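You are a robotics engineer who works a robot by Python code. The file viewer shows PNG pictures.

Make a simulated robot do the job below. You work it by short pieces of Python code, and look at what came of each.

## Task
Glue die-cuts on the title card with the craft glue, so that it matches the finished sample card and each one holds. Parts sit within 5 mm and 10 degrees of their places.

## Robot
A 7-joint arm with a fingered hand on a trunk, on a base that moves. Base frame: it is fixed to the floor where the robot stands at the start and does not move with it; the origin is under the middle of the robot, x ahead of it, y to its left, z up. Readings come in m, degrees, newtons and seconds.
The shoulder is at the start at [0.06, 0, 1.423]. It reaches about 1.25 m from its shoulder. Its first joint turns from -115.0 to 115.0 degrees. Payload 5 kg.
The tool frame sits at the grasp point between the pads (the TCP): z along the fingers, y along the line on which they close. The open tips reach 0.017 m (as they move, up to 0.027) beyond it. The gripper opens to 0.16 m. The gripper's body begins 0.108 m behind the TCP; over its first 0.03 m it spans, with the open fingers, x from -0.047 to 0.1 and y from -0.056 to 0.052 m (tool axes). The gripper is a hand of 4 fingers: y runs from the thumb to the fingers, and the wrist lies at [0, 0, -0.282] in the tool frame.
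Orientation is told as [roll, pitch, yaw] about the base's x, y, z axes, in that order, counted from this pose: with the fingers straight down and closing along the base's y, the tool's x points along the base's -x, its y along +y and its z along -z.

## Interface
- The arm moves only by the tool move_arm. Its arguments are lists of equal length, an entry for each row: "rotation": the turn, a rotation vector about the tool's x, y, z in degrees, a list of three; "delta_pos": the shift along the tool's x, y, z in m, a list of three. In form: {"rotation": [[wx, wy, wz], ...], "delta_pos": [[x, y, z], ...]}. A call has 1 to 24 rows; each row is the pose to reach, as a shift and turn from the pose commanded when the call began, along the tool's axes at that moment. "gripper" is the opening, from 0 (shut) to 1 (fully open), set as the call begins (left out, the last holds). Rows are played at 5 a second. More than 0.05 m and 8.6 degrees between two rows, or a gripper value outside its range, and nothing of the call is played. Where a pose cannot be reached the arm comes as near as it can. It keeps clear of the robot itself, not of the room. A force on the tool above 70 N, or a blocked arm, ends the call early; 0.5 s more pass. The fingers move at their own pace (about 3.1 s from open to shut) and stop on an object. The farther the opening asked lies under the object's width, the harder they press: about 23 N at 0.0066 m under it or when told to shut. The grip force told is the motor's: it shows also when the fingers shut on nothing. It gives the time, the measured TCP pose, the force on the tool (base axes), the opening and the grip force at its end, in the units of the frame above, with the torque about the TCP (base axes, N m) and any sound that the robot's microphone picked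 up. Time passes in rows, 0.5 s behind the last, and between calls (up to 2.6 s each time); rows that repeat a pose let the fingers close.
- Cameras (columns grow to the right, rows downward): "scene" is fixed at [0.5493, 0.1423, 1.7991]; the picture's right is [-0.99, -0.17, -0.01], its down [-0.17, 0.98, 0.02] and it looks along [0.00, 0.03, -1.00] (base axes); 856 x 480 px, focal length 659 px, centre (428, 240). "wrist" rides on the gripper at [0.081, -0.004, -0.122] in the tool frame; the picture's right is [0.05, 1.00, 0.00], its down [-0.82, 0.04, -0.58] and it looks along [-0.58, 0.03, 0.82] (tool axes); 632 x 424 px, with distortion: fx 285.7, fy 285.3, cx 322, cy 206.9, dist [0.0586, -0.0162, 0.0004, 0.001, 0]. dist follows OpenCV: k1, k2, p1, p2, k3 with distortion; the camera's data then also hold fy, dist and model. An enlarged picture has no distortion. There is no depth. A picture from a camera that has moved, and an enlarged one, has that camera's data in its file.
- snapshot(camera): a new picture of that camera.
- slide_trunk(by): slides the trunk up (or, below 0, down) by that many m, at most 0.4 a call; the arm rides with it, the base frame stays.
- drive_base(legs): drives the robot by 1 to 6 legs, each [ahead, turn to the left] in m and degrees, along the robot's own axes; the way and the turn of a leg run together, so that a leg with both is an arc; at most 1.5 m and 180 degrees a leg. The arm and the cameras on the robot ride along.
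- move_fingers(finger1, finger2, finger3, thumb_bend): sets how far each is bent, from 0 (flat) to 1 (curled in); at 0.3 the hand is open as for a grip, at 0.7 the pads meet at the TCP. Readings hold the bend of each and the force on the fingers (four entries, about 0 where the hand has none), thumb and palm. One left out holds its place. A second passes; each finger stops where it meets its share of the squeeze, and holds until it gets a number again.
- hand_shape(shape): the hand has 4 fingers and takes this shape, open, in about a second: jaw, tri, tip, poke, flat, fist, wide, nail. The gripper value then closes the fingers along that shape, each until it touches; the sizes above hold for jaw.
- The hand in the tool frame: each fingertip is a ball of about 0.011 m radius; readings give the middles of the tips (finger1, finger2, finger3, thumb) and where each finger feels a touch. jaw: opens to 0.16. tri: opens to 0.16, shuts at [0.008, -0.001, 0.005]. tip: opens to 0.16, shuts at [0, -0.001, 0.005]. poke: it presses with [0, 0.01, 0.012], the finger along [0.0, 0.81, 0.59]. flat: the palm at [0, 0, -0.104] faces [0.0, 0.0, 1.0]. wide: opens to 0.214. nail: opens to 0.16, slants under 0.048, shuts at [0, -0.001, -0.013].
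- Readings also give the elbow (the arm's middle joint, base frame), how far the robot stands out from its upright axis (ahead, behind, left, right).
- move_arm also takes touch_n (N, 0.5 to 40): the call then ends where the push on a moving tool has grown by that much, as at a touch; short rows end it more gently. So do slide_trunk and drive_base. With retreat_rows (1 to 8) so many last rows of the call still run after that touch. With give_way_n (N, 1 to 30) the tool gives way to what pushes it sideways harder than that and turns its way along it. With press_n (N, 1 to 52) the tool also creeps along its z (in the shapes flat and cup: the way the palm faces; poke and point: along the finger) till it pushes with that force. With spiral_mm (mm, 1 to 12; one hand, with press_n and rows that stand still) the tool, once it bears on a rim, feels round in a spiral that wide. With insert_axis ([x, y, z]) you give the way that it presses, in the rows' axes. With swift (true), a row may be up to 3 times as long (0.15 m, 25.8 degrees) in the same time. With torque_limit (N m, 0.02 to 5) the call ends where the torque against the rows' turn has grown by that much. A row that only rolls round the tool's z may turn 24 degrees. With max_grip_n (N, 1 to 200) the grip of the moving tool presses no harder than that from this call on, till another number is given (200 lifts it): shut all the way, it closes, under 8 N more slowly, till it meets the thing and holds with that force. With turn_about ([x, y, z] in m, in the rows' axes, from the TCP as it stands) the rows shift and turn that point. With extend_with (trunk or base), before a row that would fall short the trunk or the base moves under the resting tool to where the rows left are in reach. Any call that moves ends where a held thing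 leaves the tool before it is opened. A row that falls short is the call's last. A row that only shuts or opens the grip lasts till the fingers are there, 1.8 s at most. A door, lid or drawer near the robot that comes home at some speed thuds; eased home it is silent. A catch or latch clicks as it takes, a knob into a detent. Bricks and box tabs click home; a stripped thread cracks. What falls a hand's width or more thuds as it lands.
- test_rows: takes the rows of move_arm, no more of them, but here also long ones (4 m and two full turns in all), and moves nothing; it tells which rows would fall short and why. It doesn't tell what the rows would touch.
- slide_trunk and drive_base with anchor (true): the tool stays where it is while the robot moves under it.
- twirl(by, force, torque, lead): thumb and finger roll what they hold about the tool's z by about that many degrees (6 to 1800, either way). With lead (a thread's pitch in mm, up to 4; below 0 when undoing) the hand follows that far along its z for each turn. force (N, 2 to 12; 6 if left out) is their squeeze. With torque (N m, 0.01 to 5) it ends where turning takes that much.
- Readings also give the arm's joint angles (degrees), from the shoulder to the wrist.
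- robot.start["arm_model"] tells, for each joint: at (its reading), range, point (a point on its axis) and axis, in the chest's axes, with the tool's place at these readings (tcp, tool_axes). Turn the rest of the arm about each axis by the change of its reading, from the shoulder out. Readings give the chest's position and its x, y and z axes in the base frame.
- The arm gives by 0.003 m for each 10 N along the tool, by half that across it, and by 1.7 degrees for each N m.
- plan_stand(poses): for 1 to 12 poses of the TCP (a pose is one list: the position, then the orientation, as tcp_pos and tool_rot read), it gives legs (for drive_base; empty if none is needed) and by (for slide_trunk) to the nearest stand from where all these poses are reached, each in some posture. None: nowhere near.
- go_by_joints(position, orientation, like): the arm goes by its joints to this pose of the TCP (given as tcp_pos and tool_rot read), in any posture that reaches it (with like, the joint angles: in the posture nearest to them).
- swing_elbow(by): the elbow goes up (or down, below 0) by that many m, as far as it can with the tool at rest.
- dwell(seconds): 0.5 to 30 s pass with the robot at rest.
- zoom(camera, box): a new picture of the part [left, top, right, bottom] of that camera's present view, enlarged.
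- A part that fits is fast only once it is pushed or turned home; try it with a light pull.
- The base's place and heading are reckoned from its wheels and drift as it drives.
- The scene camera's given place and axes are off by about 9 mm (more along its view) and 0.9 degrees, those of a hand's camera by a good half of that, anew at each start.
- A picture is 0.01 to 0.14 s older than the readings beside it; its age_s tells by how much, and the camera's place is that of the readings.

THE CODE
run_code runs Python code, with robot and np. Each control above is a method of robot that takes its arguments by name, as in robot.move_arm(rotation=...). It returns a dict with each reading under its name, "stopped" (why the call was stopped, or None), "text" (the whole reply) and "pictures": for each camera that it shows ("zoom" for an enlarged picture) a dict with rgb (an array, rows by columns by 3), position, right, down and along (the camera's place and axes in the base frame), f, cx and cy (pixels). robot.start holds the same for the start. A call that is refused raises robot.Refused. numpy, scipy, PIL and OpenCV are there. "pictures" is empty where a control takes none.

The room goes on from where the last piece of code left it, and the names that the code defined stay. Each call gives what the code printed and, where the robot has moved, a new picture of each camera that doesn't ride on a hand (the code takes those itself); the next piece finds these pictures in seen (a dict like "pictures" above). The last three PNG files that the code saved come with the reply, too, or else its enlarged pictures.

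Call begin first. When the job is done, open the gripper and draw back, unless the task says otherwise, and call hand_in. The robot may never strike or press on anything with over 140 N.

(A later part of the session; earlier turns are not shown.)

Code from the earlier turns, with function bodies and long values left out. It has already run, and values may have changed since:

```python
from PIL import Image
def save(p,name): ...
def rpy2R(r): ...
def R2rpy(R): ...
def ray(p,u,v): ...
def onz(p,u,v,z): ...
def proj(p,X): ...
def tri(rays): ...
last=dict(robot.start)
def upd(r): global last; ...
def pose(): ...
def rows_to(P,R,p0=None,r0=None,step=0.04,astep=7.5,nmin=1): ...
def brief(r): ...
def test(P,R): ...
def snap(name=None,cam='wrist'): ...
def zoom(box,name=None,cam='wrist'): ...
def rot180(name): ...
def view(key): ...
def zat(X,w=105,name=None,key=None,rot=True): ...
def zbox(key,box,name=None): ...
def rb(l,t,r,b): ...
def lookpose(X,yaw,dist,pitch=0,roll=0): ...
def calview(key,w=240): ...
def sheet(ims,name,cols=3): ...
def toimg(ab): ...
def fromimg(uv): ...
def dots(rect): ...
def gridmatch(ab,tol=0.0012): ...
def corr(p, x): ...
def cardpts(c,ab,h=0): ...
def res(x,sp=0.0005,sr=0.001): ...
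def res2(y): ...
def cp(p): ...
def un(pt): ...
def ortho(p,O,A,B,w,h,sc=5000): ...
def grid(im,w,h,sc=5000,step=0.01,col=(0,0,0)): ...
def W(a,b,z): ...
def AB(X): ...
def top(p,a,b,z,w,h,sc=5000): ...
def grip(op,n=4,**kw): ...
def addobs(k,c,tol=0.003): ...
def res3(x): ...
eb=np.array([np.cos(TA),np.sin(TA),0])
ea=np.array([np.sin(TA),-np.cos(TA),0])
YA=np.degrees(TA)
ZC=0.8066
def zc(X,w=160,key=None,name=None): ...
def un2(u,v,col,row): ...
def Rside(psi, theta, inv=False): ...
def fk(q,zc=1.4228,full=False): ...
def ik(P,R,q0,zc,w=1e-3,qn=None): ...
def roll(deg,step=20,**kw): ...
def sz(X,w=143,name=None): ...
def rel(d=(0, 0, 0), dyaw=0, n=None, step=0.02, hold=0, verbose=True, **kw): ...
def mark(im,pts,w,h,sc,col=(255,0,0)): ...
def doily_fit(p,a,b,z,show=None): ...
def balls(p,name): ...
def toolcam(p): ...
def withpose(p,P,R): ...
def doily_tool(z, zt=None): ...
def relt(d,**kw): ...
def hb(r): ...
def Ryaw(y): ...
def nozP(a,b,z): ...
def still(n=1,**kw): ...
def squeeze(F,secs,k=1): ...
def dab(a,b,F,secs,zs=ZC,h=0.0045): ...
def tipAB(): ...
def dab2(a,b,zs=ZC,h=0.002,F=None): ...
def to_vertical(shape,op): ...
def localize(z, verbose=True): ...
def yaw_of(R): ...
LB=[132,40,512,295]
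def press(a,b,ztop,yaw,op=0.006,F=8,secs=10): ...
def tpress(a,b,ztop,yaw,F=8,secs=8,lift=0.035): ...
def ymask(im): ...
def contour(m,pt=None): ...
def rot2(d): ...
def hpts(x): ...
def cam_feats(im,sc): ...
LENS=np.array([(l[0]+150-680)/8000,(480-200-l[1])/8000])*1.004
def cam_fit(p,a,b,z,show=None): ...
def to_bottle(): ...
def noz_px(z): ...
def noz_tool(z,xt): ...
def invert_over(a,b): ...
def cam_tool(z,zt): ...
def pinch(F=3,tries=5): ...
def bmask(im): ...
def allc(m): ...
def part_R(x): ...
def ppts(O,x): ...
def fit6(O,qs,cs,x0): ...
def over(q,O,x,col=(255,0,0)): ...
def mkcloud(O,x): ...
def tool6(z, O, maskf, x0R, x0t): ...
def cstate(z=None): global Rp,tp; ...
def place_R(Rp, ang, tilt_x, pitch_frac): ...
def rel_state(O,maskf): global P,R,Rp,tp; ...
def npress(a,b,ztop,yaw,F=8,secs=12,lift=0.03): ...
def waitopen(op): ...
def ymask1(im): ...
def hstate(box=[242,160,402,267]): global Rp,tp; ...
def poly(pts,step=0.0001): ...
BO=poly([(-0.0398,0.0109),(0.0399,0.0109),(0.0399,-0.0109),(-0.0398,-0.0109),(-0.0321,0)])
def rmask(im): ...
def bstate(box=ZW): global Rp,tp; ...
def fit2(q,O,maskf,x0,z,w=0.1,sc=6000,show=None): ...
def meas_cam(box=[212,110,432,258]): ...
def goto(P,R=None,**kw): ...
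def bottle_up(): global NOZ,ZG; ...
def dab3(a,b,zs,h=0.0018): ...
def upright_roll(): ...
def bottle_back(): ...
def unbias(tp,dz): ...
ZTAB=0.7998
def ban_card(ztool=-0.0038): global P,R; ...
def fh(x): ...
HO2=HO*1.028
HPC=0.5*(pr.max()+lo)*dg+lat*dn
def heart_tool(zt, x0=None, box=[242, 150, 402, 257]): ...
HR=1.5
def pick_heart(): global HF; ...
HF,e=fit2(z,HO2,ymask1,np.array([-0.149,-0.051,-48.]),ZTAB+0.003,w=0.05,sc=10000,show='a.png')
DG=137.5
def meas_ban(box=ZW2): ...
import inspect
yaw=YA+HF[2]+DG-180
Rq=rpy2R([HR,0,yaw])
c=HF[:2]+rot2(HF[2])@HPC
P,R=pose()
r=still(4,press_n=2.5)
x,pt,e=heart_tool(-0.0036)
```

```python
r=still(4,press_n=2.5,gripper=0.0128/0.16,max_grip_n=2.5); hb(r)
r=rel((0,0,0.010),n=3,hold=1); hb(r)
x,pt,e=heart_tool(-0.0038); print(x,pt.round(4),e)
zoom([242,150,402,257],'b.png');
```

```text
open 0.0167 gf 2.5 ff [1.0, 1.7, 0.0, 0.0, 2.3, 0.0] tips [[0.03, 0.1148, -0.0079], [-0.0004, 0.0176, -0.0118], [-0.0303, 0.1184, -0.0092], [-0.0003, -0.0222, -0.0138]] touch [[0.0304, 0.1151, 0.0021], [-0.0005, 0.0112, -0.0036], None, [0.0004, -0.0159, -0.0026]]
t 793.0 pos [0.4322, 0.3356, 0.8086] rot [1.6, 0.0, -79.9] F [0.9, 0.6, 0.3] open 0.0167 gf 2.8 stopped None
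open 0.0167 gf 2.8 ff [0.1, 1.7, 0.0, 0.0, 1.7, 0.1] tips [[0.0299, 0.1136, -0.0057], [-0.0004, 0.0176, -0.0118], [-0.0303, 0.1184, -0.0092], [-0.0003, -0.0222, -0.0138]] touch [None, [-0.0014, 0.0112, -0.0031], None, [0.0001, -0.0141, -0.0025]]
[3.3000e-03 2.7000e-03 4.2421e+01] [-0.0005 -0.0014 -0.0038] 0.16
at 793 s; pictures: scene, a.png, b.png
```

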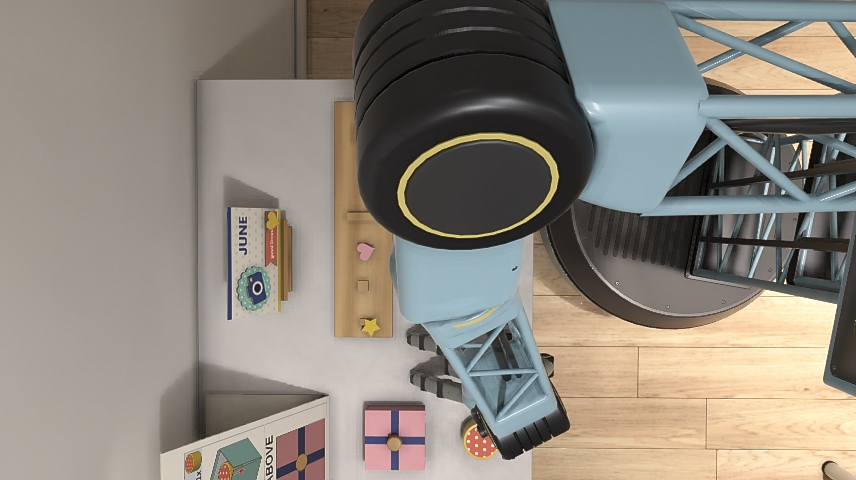

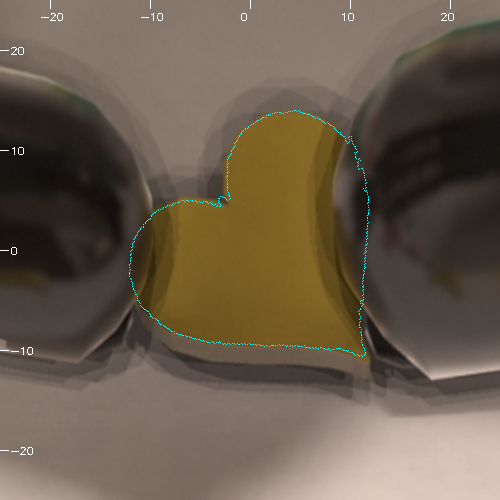

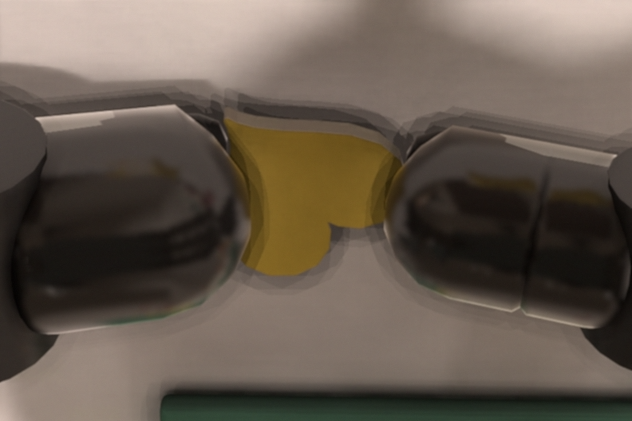

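```python
def heart_ct():
    x,pt,e=heart_tool(-0.0038)
    Rn=rpy2R([HR,0,YA]); return Rn.T@(W(x[0],x[1],1.0038)-W(0,0,1.0)),x[2],e
ct,hh,e=heart_ct()
HT=np.array([0.0591,-0.0275])
Rp=rpy2R([2.3,0,YA-15-hh])
rel((0,0,0.032),n=3,verbose=False)
Pt=W(HT[0],HT[1],ZC+0.006)-Rp@ct; print(AB(Pt))
goto([Pt[0],Pt[1],0.84],Rp,step=0.025,astep=5,verbose=False); hb(last)
goto(Pt+[0,0,0.009],Rp,step=0.008,hold=1); hb(last)
def heart_err():
    ct,hh,e=heart_ct()
    z=zoom(LB,'b.png'); P,R=localize(z)
    c=AB(P+R@ct); u=R@(rpy2R([HR,0,YA]).T@(np.cos(np.radians(hh))*ea+np.sin(np.radians(hh))*eb))
    hd=np.degrees(np.arctan2(u@eb,u@ea)); print('heart',c.round(4),round(hd,2),'in hand',ct.round(4),hh,e)
    return c,hd,P,R
c,hd,P,R=heart_err()
```

```text
[ 0.05507453 -0.02620929  0.80884505]
open 0.0165 gf 2.6 ff [0.0, 1.7, 0.1, 0.0, 1.6, 0.0] tips [[0.0299, 0.1136, -0.0057], [-0.0004, 0.0176, -0.0118], [-0.0303, 0.1184, -0.0092], [-0.0003, -0.0222, -0.0138]] touch [None, [-0.0005, 0.0112, -0.0011], None, [-0.0001, -0.0125, -0.0029]]
t 797.4 pos [0.4875, 0.1397, 0.8183] rot [2.4, -0.2, -47.4] F [0.1, 0.4, -0.4] open 0.0165 gf 2.0 stopped None
open 0.0165 gf 2.0 ff [0.1, 1.6, 0.0, 0.0, 1.7, 0.1] tips [[0.0299, 0.1136, -0.0057], [-0.0004, 0.0176, -0.0118], [-0.0303, 0.1184, -0.0092], [-0.0003, -0.0222, -0.0138]] touch [None, [-0.001, 0.011, -0.0019], None, [-0.0004, -0.0125, -0.0032]]
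loc n 12 d [ 0.8 -1.8  0.3] [-0.08  0.    0.05]
heart [ 0.0602 -0.0271  0.8223] -14.5 in hand [-0.0028 -0.0031 -0.0039] 42.9437 0.17
at 797 s; pictures: scene, a.png, b.png
```

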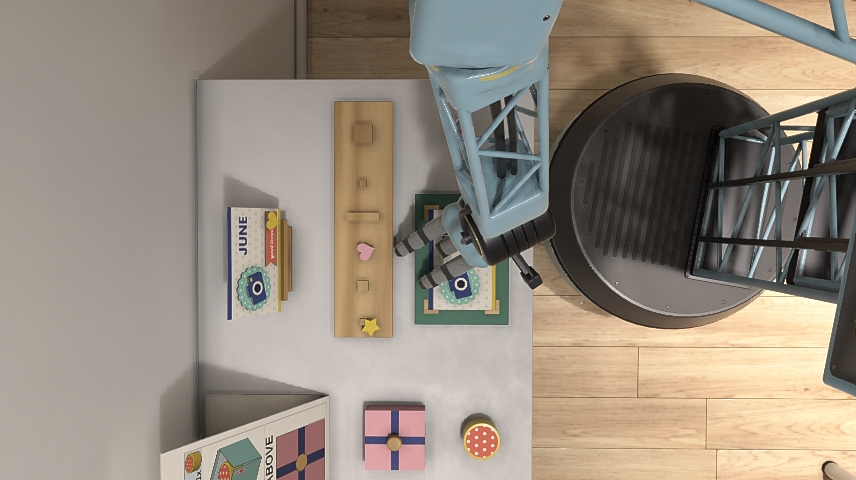

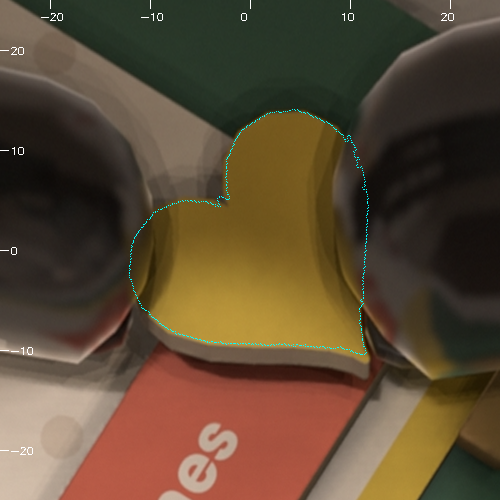

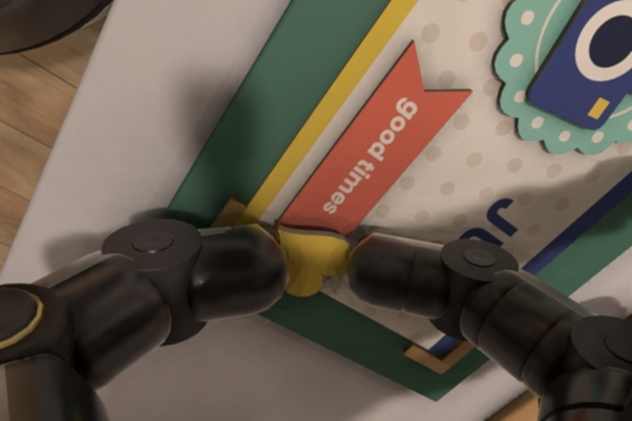

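```python
r=rel((HT[0]-c[0])*ea+(HT[1]-c[1])*eb+[0,0,-0.005],dyaw=-15-hd,n=2,hold=1,touch_n=2.5)
c,hd,P,R=heart_err()
d=(HT[0]-c[0])*ea+(HT[1]-c[1])*eb
if np.linalg.norm(d)>0.0012:
    r=rel(d,n=1,hold=1); c,hd,P,R=heart_err(); d=(HT[0]-c[0])*ea+(HT[1]-c[1])*eb
r=rel(0.5*d+[0,0,ZC+0.006-c[2]-0.002],n=5,touch_n=2.5); hb(r)
r=still(3,press_n=2.5); hb(r); brief(r)
c,hd,P,R=heart_err()
```

```text
t 798.2 pos [0.4874, 0.1394, 0.8142] rot [2.5, -0.1, -47.8] F [-0.2, -0.2, 0.3] open 0.0165 gf 2.4 stopped None
loc n 13 d [ 0.  -1.5  0.7] [-0.21  0.01 -0.07]
heart [ 0.0601 -0.028   0.8187] -15.18 in hand [-0.0028 -0.0032 -0.0039] 42.7892 0.17
t 799.7 pos [0.4865, 0.1401, 0.8096] rot [2.5, -0.1, -47.8] F [0.4, -0.1, 0.0] open 0.0165 gf 2.8 stopped stopped in row 5: the force on the tool changed by as much as was asked; the commanded pose now lies on the row's line, as far along as the tool got
open 0.0165 gf 2.8 ff [0.0, 1.8, 0.0, 0.0, 1.6, 0.0] tips [[0.0299, 0.1136, -0.0057], [-0.0001, 0.0165, -0.0123], [-0.0303, 0.1184, -0.0092], [-0.0003, -0.0222, -0.0138]] touch [None, [-0.0004, 0.0113, -0.0034], None, [0.0023, -0.0137, -0.0018]]
open 0.0165 gf 2.2 ff [0.0, 2.9, 0.0, 0.1, 2.5, 0.0] tips [[0.0299, 0.1136, -0.0057], [-0.0001, 0.0165, -0.0123], [-0.0303, 0.1184, -0.0092], [-0.0003, -0.0222, -0.0138]] touch [None, [-0.0013, 0.0099, -0.0033], None, [-0.0013, -0.0147, -0.0018]]
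t 800.4 pos [0.4868, 0.1411, 0.8088] rot [2.5, -0.1, -47.8] F [-0.5, -0.3, 2.2] open 0.0165 gf 2.2 stopped None
loc n 13 d [ 0.8 -1.5  0.5] [-0.14  0.05 -0.03]
heart [ 0.0588 -0.0273  0.813 ] -15.09 in hand [-0.0032 -0.0032 -0.0039] 42.839 0.14
at 800 s; pictures: scene, a.png, b.png
```

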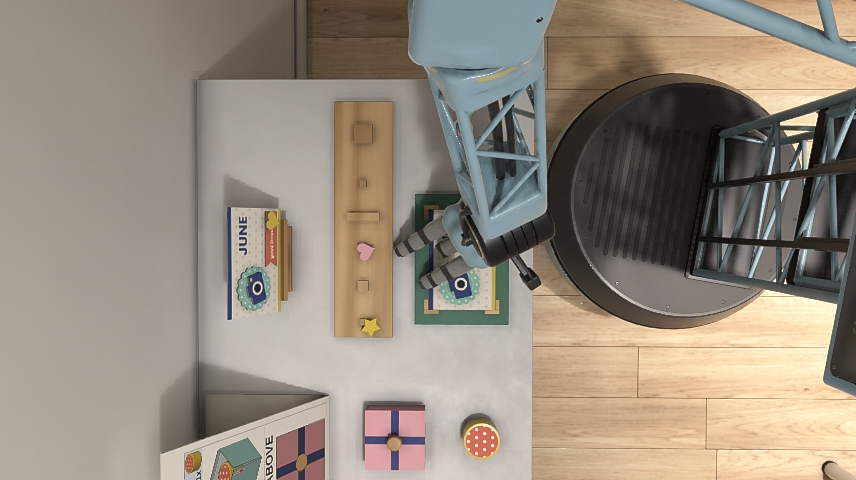

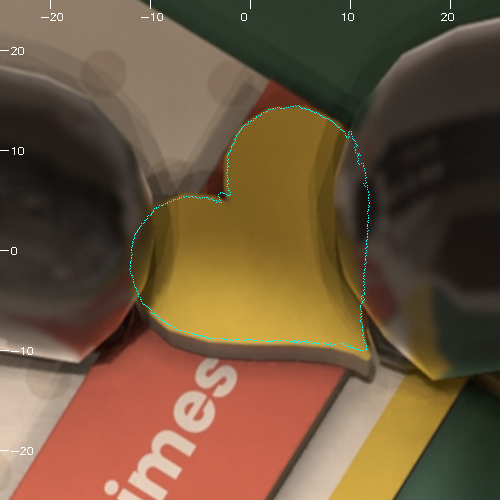

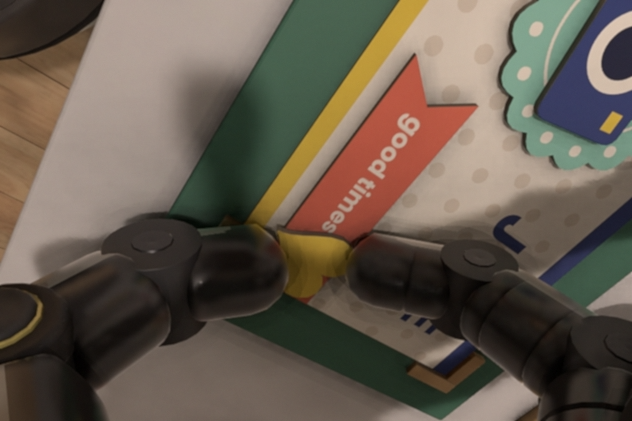

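```python
r=grip(0.027,1); hb(r)
r=rel((0,0,0.018),n=4,hold=1); hb(r)
def meas_heart(box=[242,130,402,237],show='a.png'):
    z=zoom(LB,'b.png'); P,R=localize(z,False); q=withpose(zoom(box),P,R)
    f=fit2(q,HO2,ymask1,np.array([0.0588,-0.0273,-15.]),ZC+0.006,w=0.036,sc=12000,show=show); print('heart',f,'tcp',AB(P).round(4)); return f,P,R
f,P,R=meas_heart([242,150,402,257])
```

```text
open 0.0272 gf 0.1 ff [0.0, 0.0, 0.1, 0.0, 0.0, 0.0] tips [[0.0299, 0.1136, -0.0057], [-0.0001, 0.0214, -0.0124], [-0.0303, 0.1184, -0.0092], [-0.0001, -0.0307, -0.0141]] touch None
t 803.4 pos [0.4863, 0.1399, 0.826] rot [2.5, -0.1, -47.8] F [0.2, 0.2, 0.1] open 0.0271 gf 0.0 stopped None
open 0.0271 gf 0.0 ff [0.0, 0.0, 0.1, 0.0, 0.0, 0.1] tips [[0.0304, 0.1207, -0.0108], [0.0001, 0.0244, -0.011], [-0.0305, 0.1225, -0.0135], [0.0002, -0.0245, -0.014]] touch None
heart (array([  0.059 ,  -0.0272, -15.4403]), np.float64(0.1)) tcp [ 0.0543 -0.0265  0.8272]
at 803 s; pictures: scene, b.png, a.png
```

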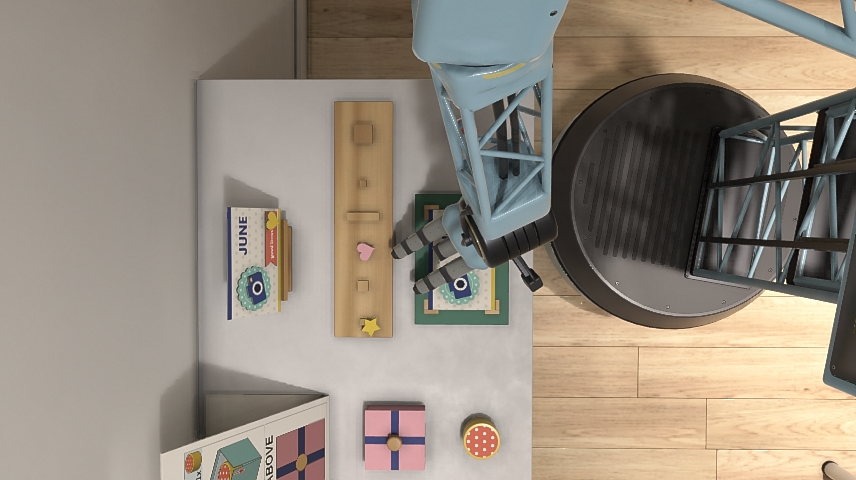

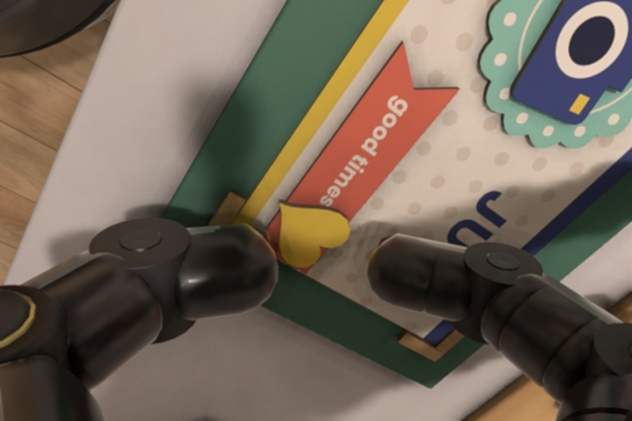

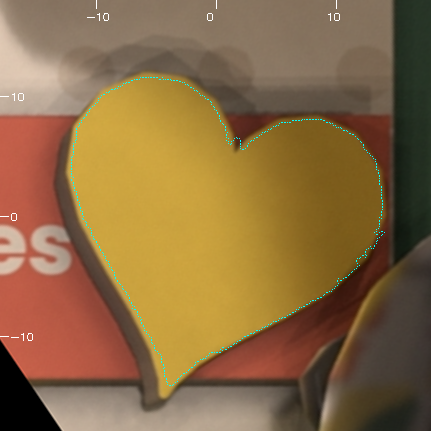

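```python
yw=-40; td=np.array([np.sin(np.radians(yw-(YA-90))),-np.cos(np.radians(yw-(YA-90)))]); print(td)
p=np.array([0.059,-0.0275])-0.003*td
im=npress(p[0],p[1],ZC+0.006,yw,F=8,secs=15,lift=0.024)
Image.fromarray(im).save('c.png')
P,R=pose(); goto(W(0.055,-0.0265,0.835),rpy2R([2,0,-48]),verbose=False,hold=1)
f,P,R=meas_heart([242,140,402,247])
```

```text
[ 0.64139629 -0.76720975]
press t 823.0 [0.26, 0.04, 8.93] [0.1, 0.1, 0.1, 0.1, 8.4, 0.1] [None, None, None, array([ 0.0572, -0.0265,  0.8123])]
heart (array([  0.0587,  -0.0275, -15.6426]), np.float64(0.09)) tcp [ 0.0575 -0.0252  0.8367]
at 825 s; pictures: scene, c.png, b.png, a.png
```

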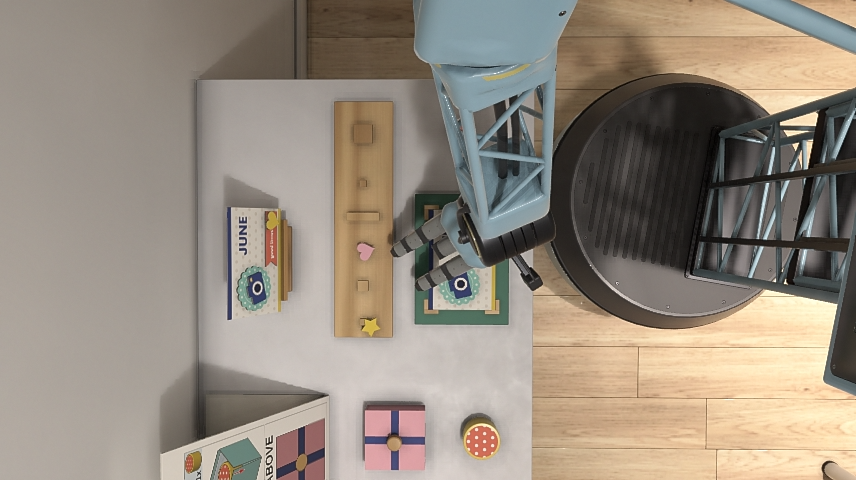

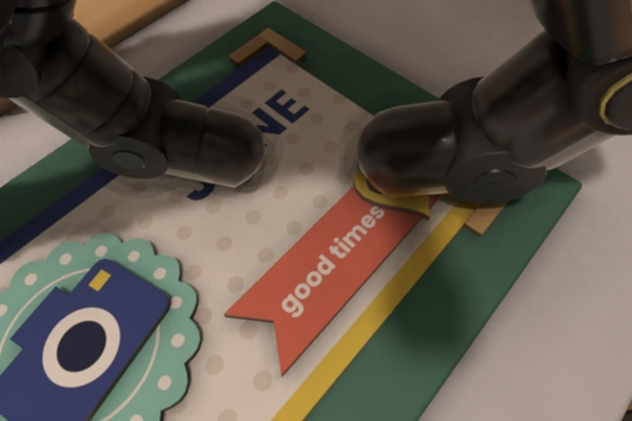

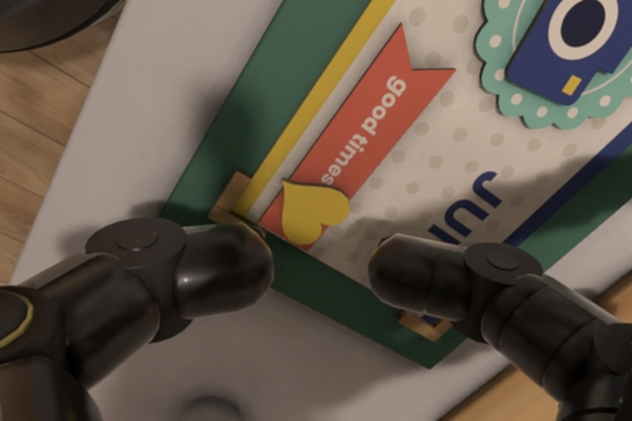

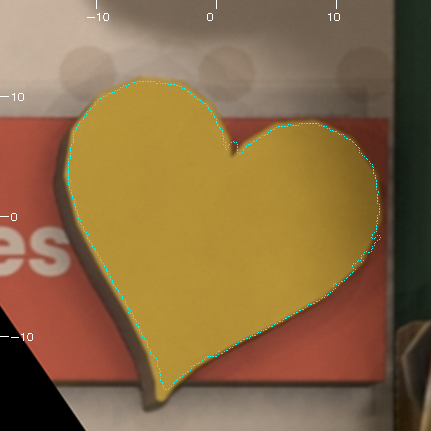

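```python
goto(W(0.055,-0.0265,0.92),rpy2R([0,0,-48]),verbose=False)
print(test(W(0.2,0.06,1.0),rpy2R([0,0,-80])))
goto(W(0.2,0.06,1.0),rpy2R([0,0,-80]),verbose=False)
for i in range(3): upd(robot.dwell(seconds=30))
a=sz(W(0,0,ZC),230)['rgb']; b=sz(W(0,0.29,0.87),230)['rgb']
Image.fromarray(np.hstack([np.rot90(a,-1),np.rot90(b,-1)])).save('a.png'); print(last['t'],last['joint angles'])
```

```text
every row is in reach
fingertips at the last pose, as now bent (base frame): [[0.71, 0.064, 1.01], [0.622, 0.018, 1.012], [0.723, 0.005, 1.012], [0.571, 0.009, 1.014]]
917.7 [24.1, 48.0, 30.3, 121.3, -57.4, 26.5, 42.1]
at 918 s; pictures: scene, a.png
```

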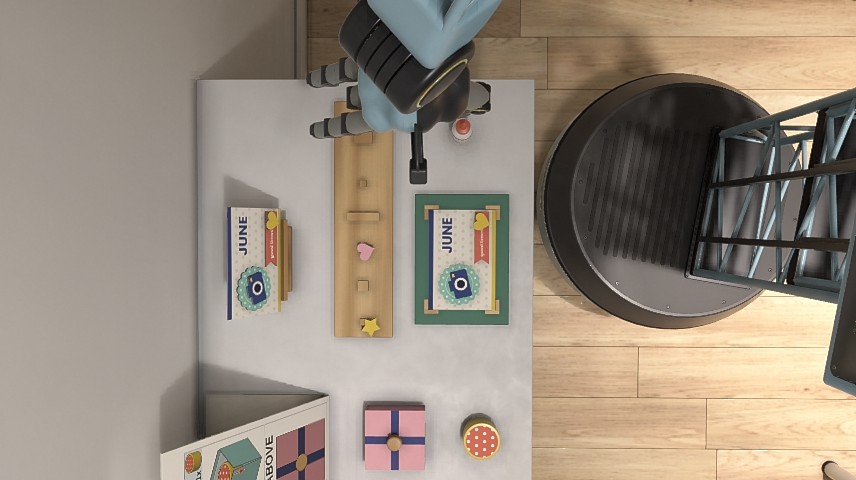

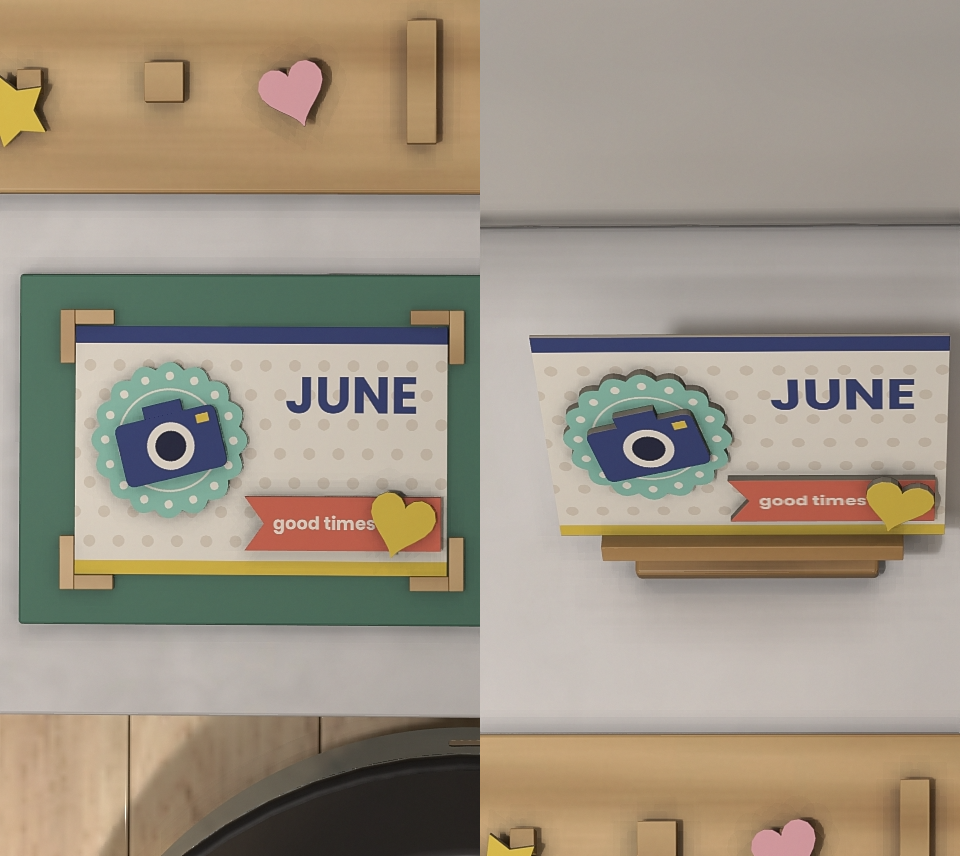

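```python
Rt=rpy2R([2.5,0,-47.8])
goto(W(0.055,-0.0265,0.90),Rt,gripper=0.032/0.16,verbose=False)
goto(W(0.0535,-0.0245,0.822),Rt,hold=1,verbose=False)
f0,P,R=meas_heart([242,150,402,257])
ct_=R.T@(W(f0[0][0],f0[0][1],ZC+0.006)-P); print(ct_.round(4))
d=R@np.array([ct_[0]+0.003,ct_[1]+0.002,0]); d[2]=0.8102-P[2]
r=rel(d,n=5,touch_n=1.5,hold=1); hb(r)
f1,P,R=meas_heart([242,150,402,257]); print((R.T@(W(f1[0][0],f1[0][1],ZC+0.006)-P)).round(4))
```

```text
heart (array([  0.0589,  -0.0272, -15.4345]), np.float64(0.09)) tcp [ 0.0529 -0.0231  0.8205]
[-0.0029 -0.0069  0.0077]
t 921.6 pos [0.4854, 0.1395, 0.8097] rot [2.2, 0.2, -48.1] F [-0.5, 0.5, -0.7] open 0.0311 gf 0.1 stopped None
open 0.0311 gf 0.1 ff [0.0, 0.1, 0.0, 0.0, 0.0, 0.1] tips [[0.0292, 0.1249, -0.0148], [-0.0003, 0.0261, -0.0121], [-0.0299, 0.1219, -0.0122], [-0.0004, -0.0294, -0.0139]] touch None
heart (array([  0.0589,  -0.0272, -15.7953]), np.float64(0.09)) tcp [ 0.0558 -0.0267  0.8112]
[-0.0024 -0.0021 -0.0015]
at 922 s; pictures: scene, b.png, a.png
```

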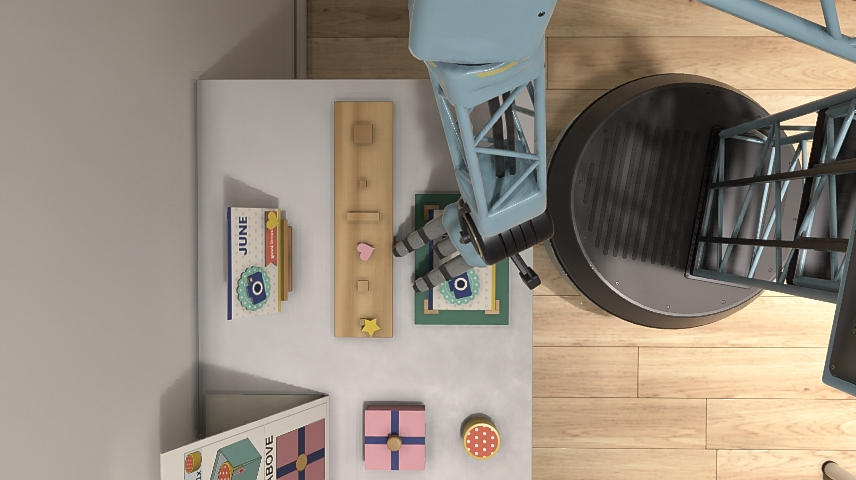

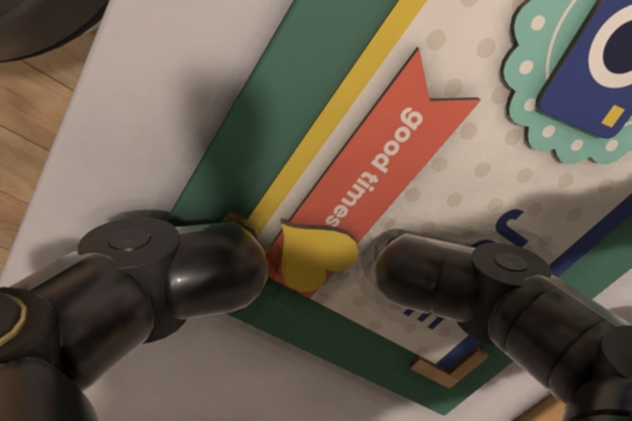

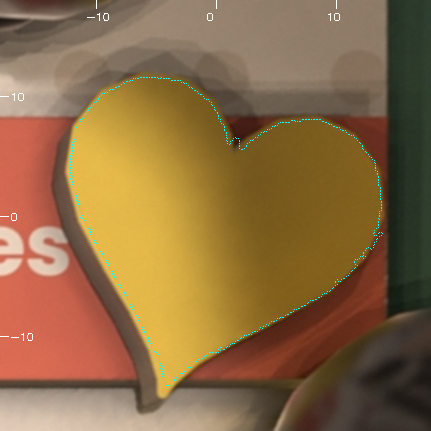

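```python
P,R=pose(); u=R[:,1].copy(); u[2]=0; u/=np.linalg.norm(u); P0=P.copy()
r=rel(u*0.0045+[0,0,0.8093-P[2]],n=4,touch_n=1.0,verbose=False)
for i in range(10):
    P,R=pose(); print(round((P-P0)@u,4),P[2],r['finger forces'],r['wrist_force'],r.get('touch'))
    if r['finger forces'][4]>0.6 or (P-P0)@u>0.0115: break
    r=rel(u*0.0012+[0,0,0.5*(0.8093-P[2])],n=3,touch_n=1.0,verbose=False)
f1,P,R=meas_heart([242,150,402,257]); print((R.T@(W(f1[0][0],f1[0][1],ZC+0.006)-P)).round(4))
```

```text
0.0051 0.8097 [0.0, 0.0, 0.0, 0.0, 0.4, 0.0] [-0.3, 0.6, 0.1] [None, None, None, [-0.008, -0.0195, -0.0005]]
0.0058 0.8107 [0.0, 0.0, 0.0, 0.1, 0.0, 0.0] [0.0, -0.1, 0.0] None
0.0062 0.8095 [0.0, 0.0, 0.0, 0.0, 0.6, 0.0] [-0.3, -0.3, 0.3] [None, None, None, [-0.0084, -0.0198, -0.0006]]
0.008 0.8092 [0.0, 0.0, 0.0, 0.0, 1.0, 0.1] [0.1, -0.4, 0.5] [None, None, None, [-0.0007, -0.0196, -0.0021]]
heart (array([  0.0589,  -0.0272, -15.535 ]), np.float64(0.13)) tcp [ 0.0525 -0.021   0.81  ]
[-0.0021 -0.0086 -0.003 ]
at 925 s; pictures: scene, b.png, a.png
```

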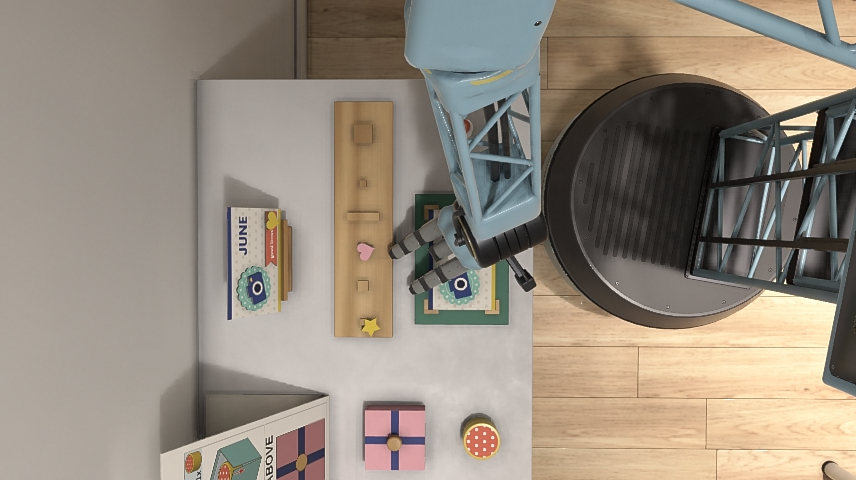

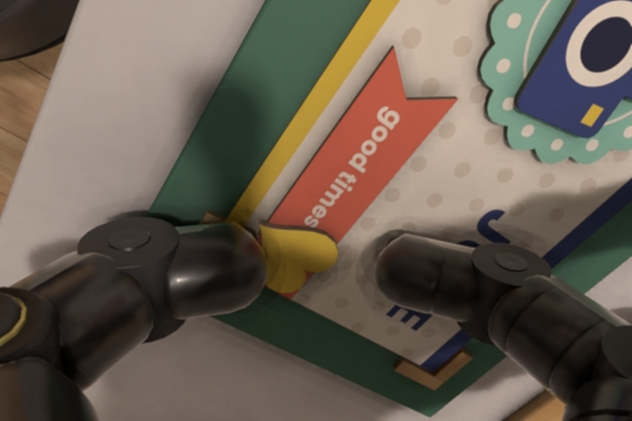

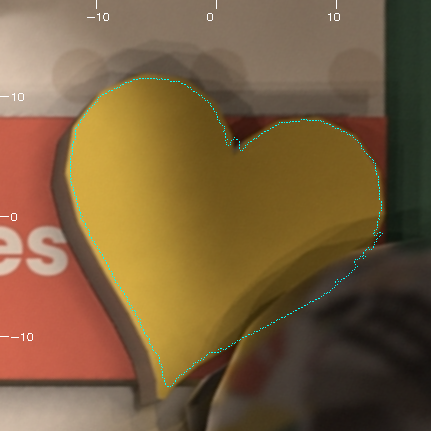

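```python
for i in range(5):
    P,R=pose()
    r=rel(u*0.0010+[0,0,0.7*(0.8100-P[2])],n=3,touch_n=1.2,verbose=False)
    r=upd(robot.dwell(seconds=1.0))
    f1,P,R=meas_heart([242,150,402,257]); t_=R.T@(W(f1[0][0],f1[0][1],ZC+0.006)-P)
    print(round((pose()[0]-P0)@u,4),r['finger forces'],r['mean force'],'side',round(np.array(r['mean force'])@u,2),r.get('touch'),'gap',round(t_[1]-r['fingertips'][3][1]-0.019,4))
    if r['finger forces'][4]>0.8 and np.array(r['mean force'])@u<-0.7: break
    if r['finger forces'][4]>2.5 or abs(f1[0][1]+0.0272)>0.001: break
```

```text
heart (array([  0.059 ,  -0.0272, -15.4288]), np.float64(0.14)) tcp [ 0.0517 -0.0203  0.8101]
0.0083 [0.1, 0.1, 0.0, 0.0, 0.4, 0.0] [-0.02, -0.05, 0.34] side -0.05 [None, None, None, [-0.0079, -0.0205, -0.0027]] gap 0.001
heart (array([  0.059 ,  -0.0271, -15.8013]), np.float64(0.13)) tcp [ 0.0508 -0.0201  0.8105]
0.0081 [0.0, 0.0, 0.0, 0.0, 1.8, 0.1] [-0.92, -1.4, -0.13] side -1.62 [None, None, None, [0.0022, -0.0211, -0.0021]] gap -0.0002
at 929 s; pictures: scene, b.png, a.png
```

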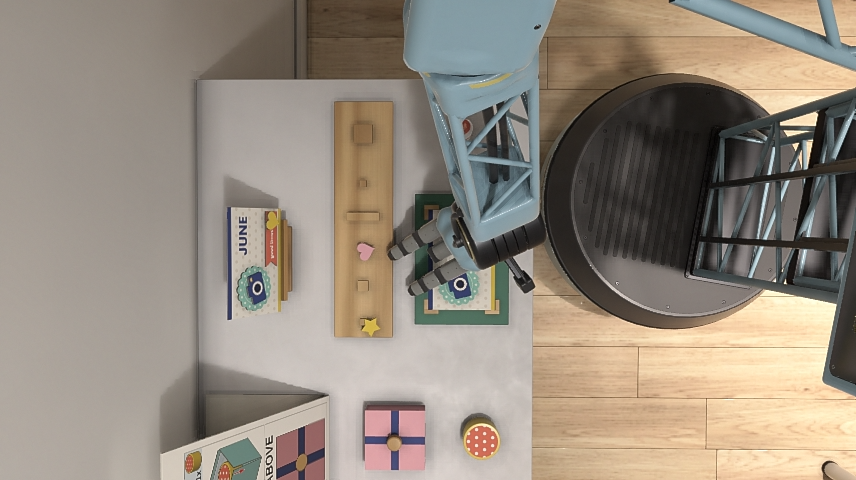

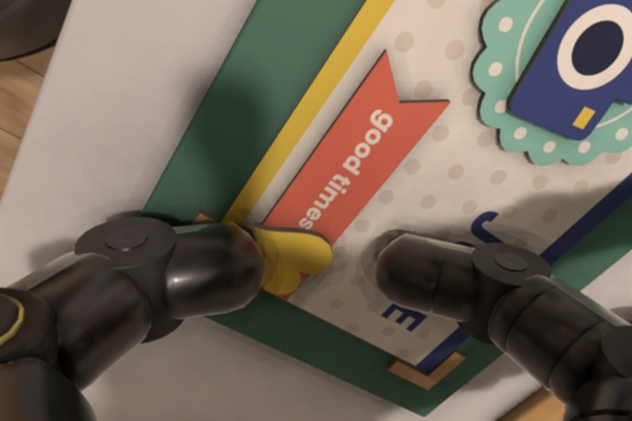

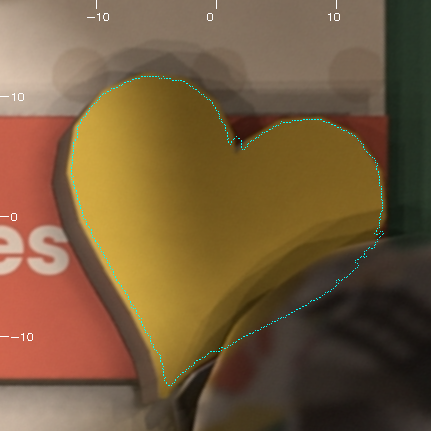

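```python
r=rel(-u*0.005+[0,0,0.001],n=3,verbose=False); hb(r)
r=rel((0,0,0.022),n=4,verbose=False,hold=1)
f1,P,R=meas_heart([242,140,402,247],show=None)
goto(W(0.05,-0.025,0.87),rpy2R([0,0,-80]),gripper=0.08/0.16,verbose=False)
goto(W(0.02,-0.005,0.865),rpy2R([0,0,-80]),verbose=False,hold=2); waitopen(0.08)
z=zoom(LB); P,R=localize(z); q=withpose(z,P,R)
im=top(q,0,0,ZC+0.003,0.19,0.13,5000); Image.fromarray(grid(im,0.19,0.13,5000)).save('a.png')
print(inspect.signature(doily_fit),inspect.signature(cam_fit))
print('banner',fit2(q,BO,rmask,np.array([0.0345,-0.0293,0.]),ZC+0.003))
try:
    c=cam_fit(q,*LENS,ZC+0.006); print('camera',c[0].round(4),round(c[1],1))
except Exception as e: print(e)
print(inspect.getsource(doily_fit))
```

```text
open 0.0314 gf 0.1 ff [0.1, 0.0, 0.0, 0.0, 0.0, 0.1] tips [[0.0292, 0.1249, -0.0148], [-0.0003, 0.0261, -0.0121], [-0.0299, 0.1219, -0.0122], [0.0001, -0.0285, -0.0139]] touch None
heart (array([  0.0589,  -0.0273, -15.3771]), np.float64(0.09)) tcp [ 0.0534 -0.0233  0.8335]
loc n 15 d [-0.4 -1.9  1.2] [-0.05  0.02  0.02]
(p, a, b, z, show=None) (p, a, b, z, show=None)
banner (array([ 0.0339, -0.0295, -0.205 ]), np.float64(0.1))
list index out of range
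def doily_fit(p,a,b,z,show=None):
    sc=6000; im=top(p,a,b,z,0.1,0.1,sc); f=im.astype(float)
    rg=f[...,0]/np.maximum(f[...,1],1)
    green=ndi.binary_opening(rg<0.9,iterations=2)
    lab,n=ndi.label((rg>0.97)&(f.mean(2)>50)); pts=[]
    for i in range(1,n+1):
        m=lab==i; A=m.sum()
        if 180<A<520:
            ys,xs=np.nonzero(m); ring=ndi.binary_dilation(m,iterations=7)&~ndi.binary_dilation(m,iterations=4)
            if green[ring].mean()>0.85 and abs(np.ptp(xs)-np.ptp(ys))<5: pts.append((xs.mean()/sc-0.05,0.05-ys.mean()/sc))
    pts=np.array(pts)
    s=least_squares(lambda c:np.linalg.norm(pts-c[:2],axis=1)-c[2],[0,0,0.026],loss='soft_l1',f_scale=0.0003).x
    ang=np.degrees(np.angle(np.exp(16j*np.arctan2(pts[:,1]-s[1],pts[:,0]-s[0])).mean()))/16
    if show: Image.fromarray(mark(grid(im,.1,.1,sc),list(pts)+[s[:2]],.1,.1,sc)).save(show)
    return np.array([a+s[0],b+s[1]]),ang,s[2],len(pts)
at 934 s; pictures: scene, b.png, a.png
```

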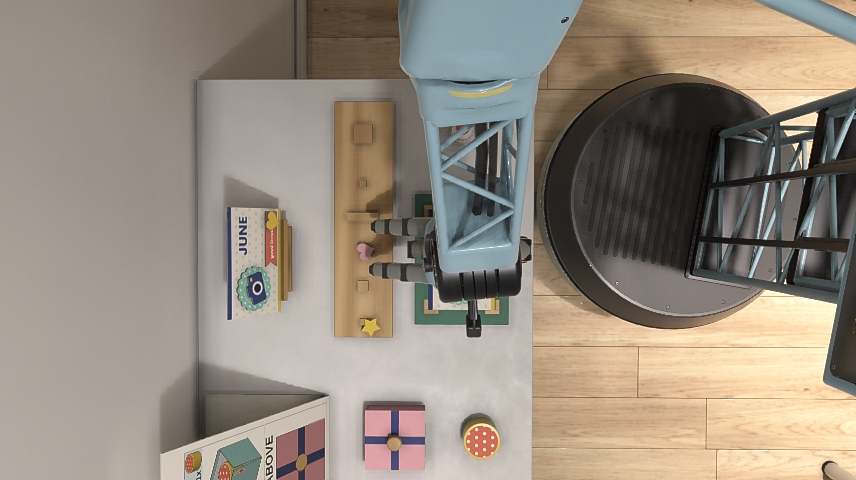

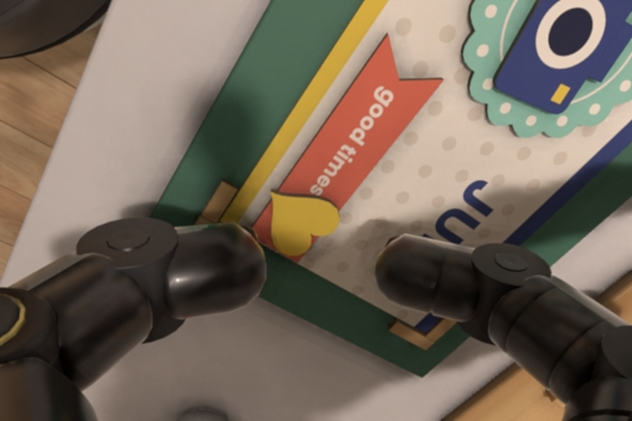

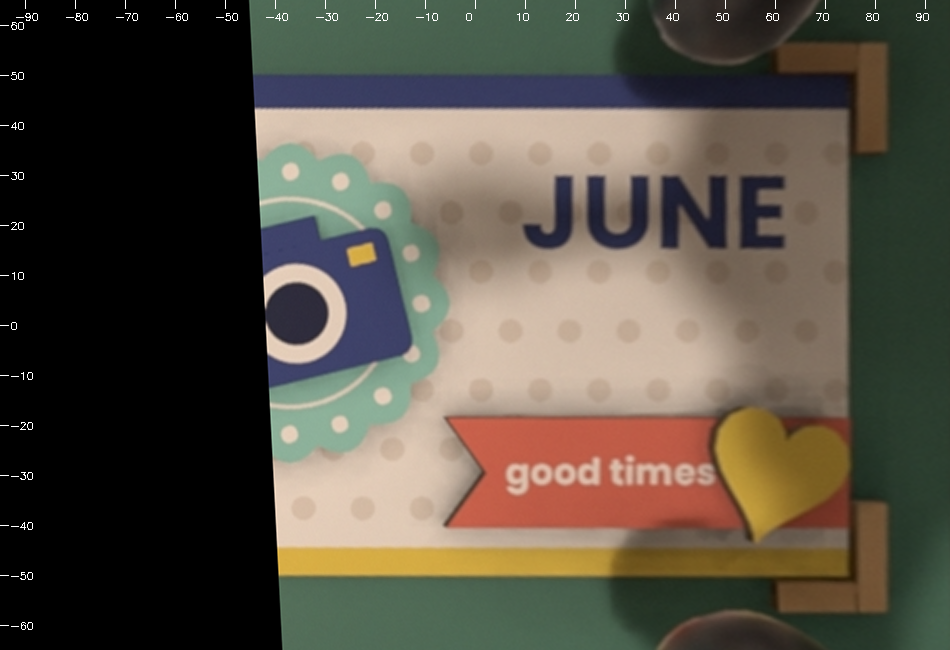

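```python
goto(W(-0.015,0.0,0.865),rpy2R([0,0,-80]),verbose=False,hold=2)
z=zoom([132,10,512,265]); P,R=localize(z); q=withpose(z,P,R)
im=top(q,0,0,ZC+0.003,0.19,0.13,5000); Image.fromarray(grid(im,0.19,0.13,5000)).save('a.png')
try:
    c=cam_fit(q,*LENS,ZC+0.006); print('camera',c[0].round(4),round(c[1],1),'target',LENS)
    print('doily',doily_fit(q,-0.037,0.004,ZC+0.003))
except Exception as e: print(e)
P,R=pose(); goto([P[0],P[1],1.05],None,verbose=False)
upd(robot.hand_shape(shape='jaw'))
Pf=W(0.36,-0.08,1.10); print(test(Pf,rpy2R([0,0,-80])))
goto(Pf,rpy2R([0,0,-80]),gripper=1.0); upd(robot.dwell(seconds=3)); print(last['opening'])
s=robot.snapshot(camera='scene')['pictures']['scene']['rgb']; s0=robot.start['pictures']['scene']['rgb']
Image.fromarray(np.vstack([s0,s])).save('b.png')
a=sz(W(0,0,ZC),260)['rgb']; b=sz(W(0,0.29,0.87),260)['rgb']
Image.fromarray(np.hstack([np.rot90(a,-1),np.rot90(b,-1)])).save('c.png')
```

```text
loc n 28 d [ 0.1 -0.   0.7] [-0.05 -0.04 -0.  ]
camera [-0.0361  0.0021] 14.0 target [-0.0363602  0.002223 ]
doily (array([-0.03706476,  0.00441465]), np.float64(-0.1208284748848642), np.float64(0.02623228221903761), 15)
every row is in reach
fingertips at the last pose, as now bent (base frame): [[0.573, -0.123, 1.093], [0.574, -0.154, 1.092], [0.581, -0.183, 1.09], [0.398, -0.185, 1.095]]
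t 939.9 pos [0.4899, -0.1691, 1.0993] rot [0.2, 0.2, -79.9] F [-0.6, -0.2, 0.1] open 0.1594 gf 0.2 stopped None
0.1594
at 943 s; pictures: scene, a.png, b.png, c.png
```

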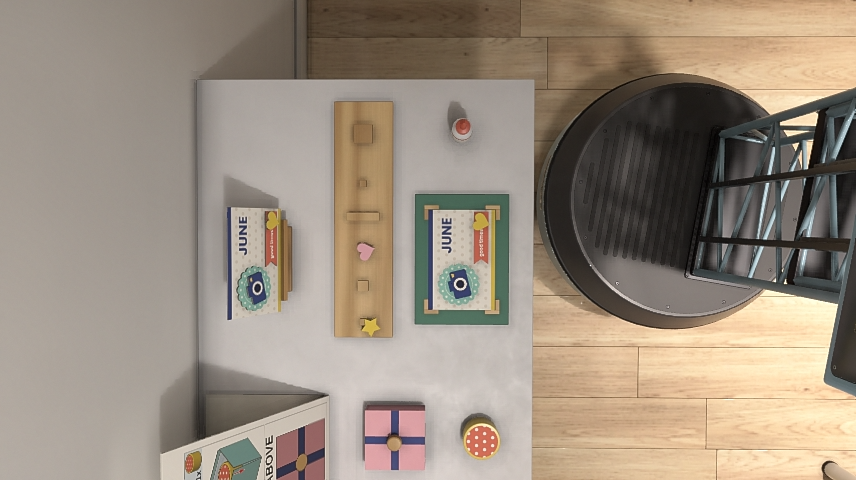

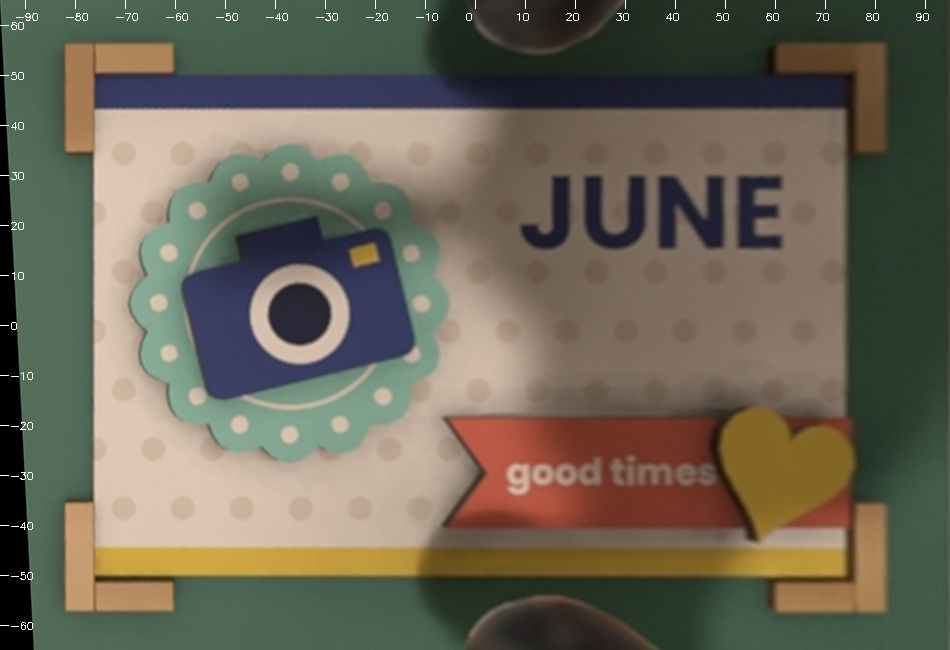

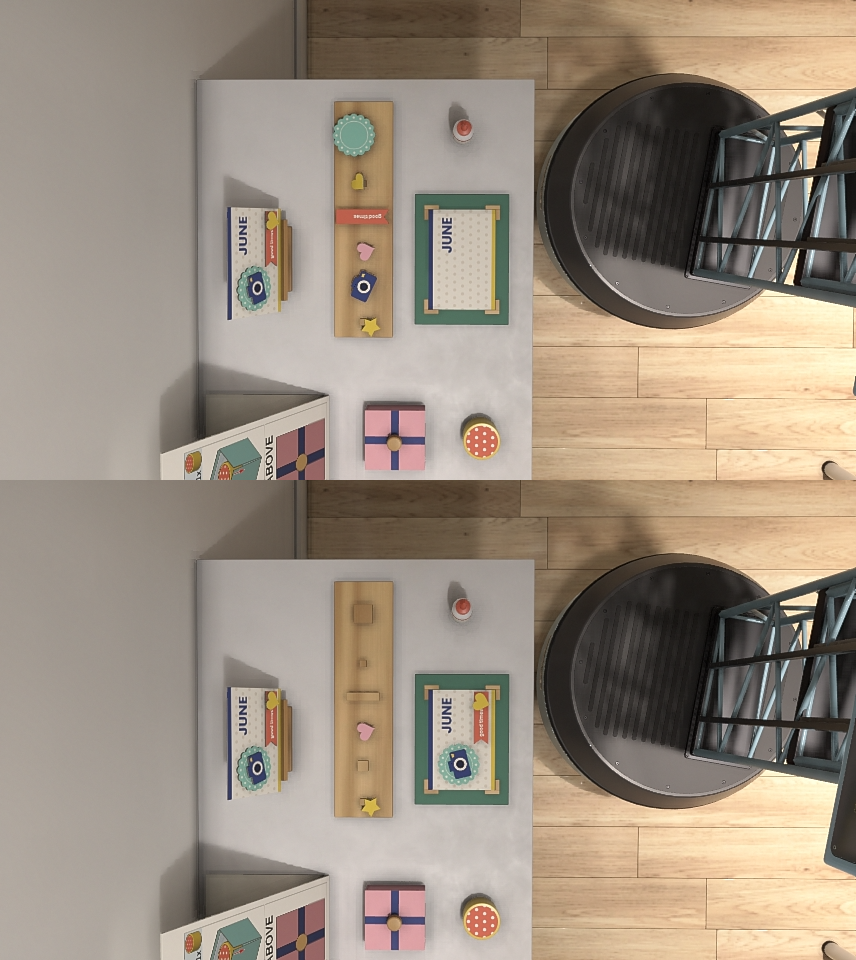

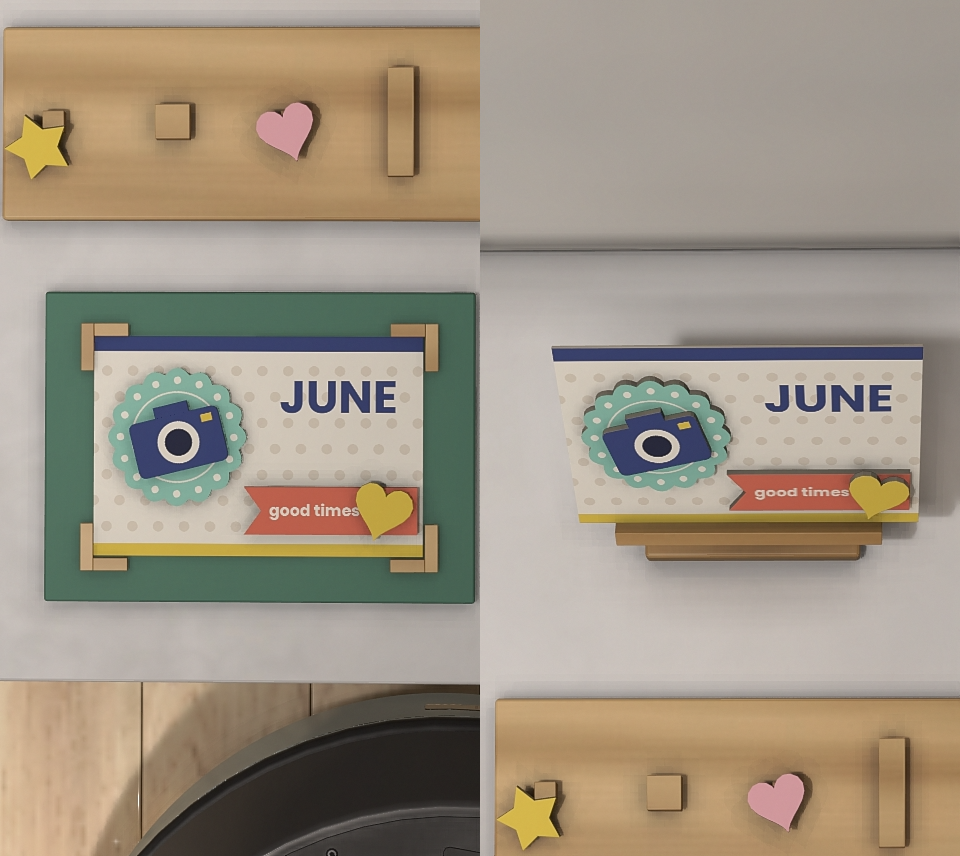

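Request:
hand_in()

```text
Handed in.
```

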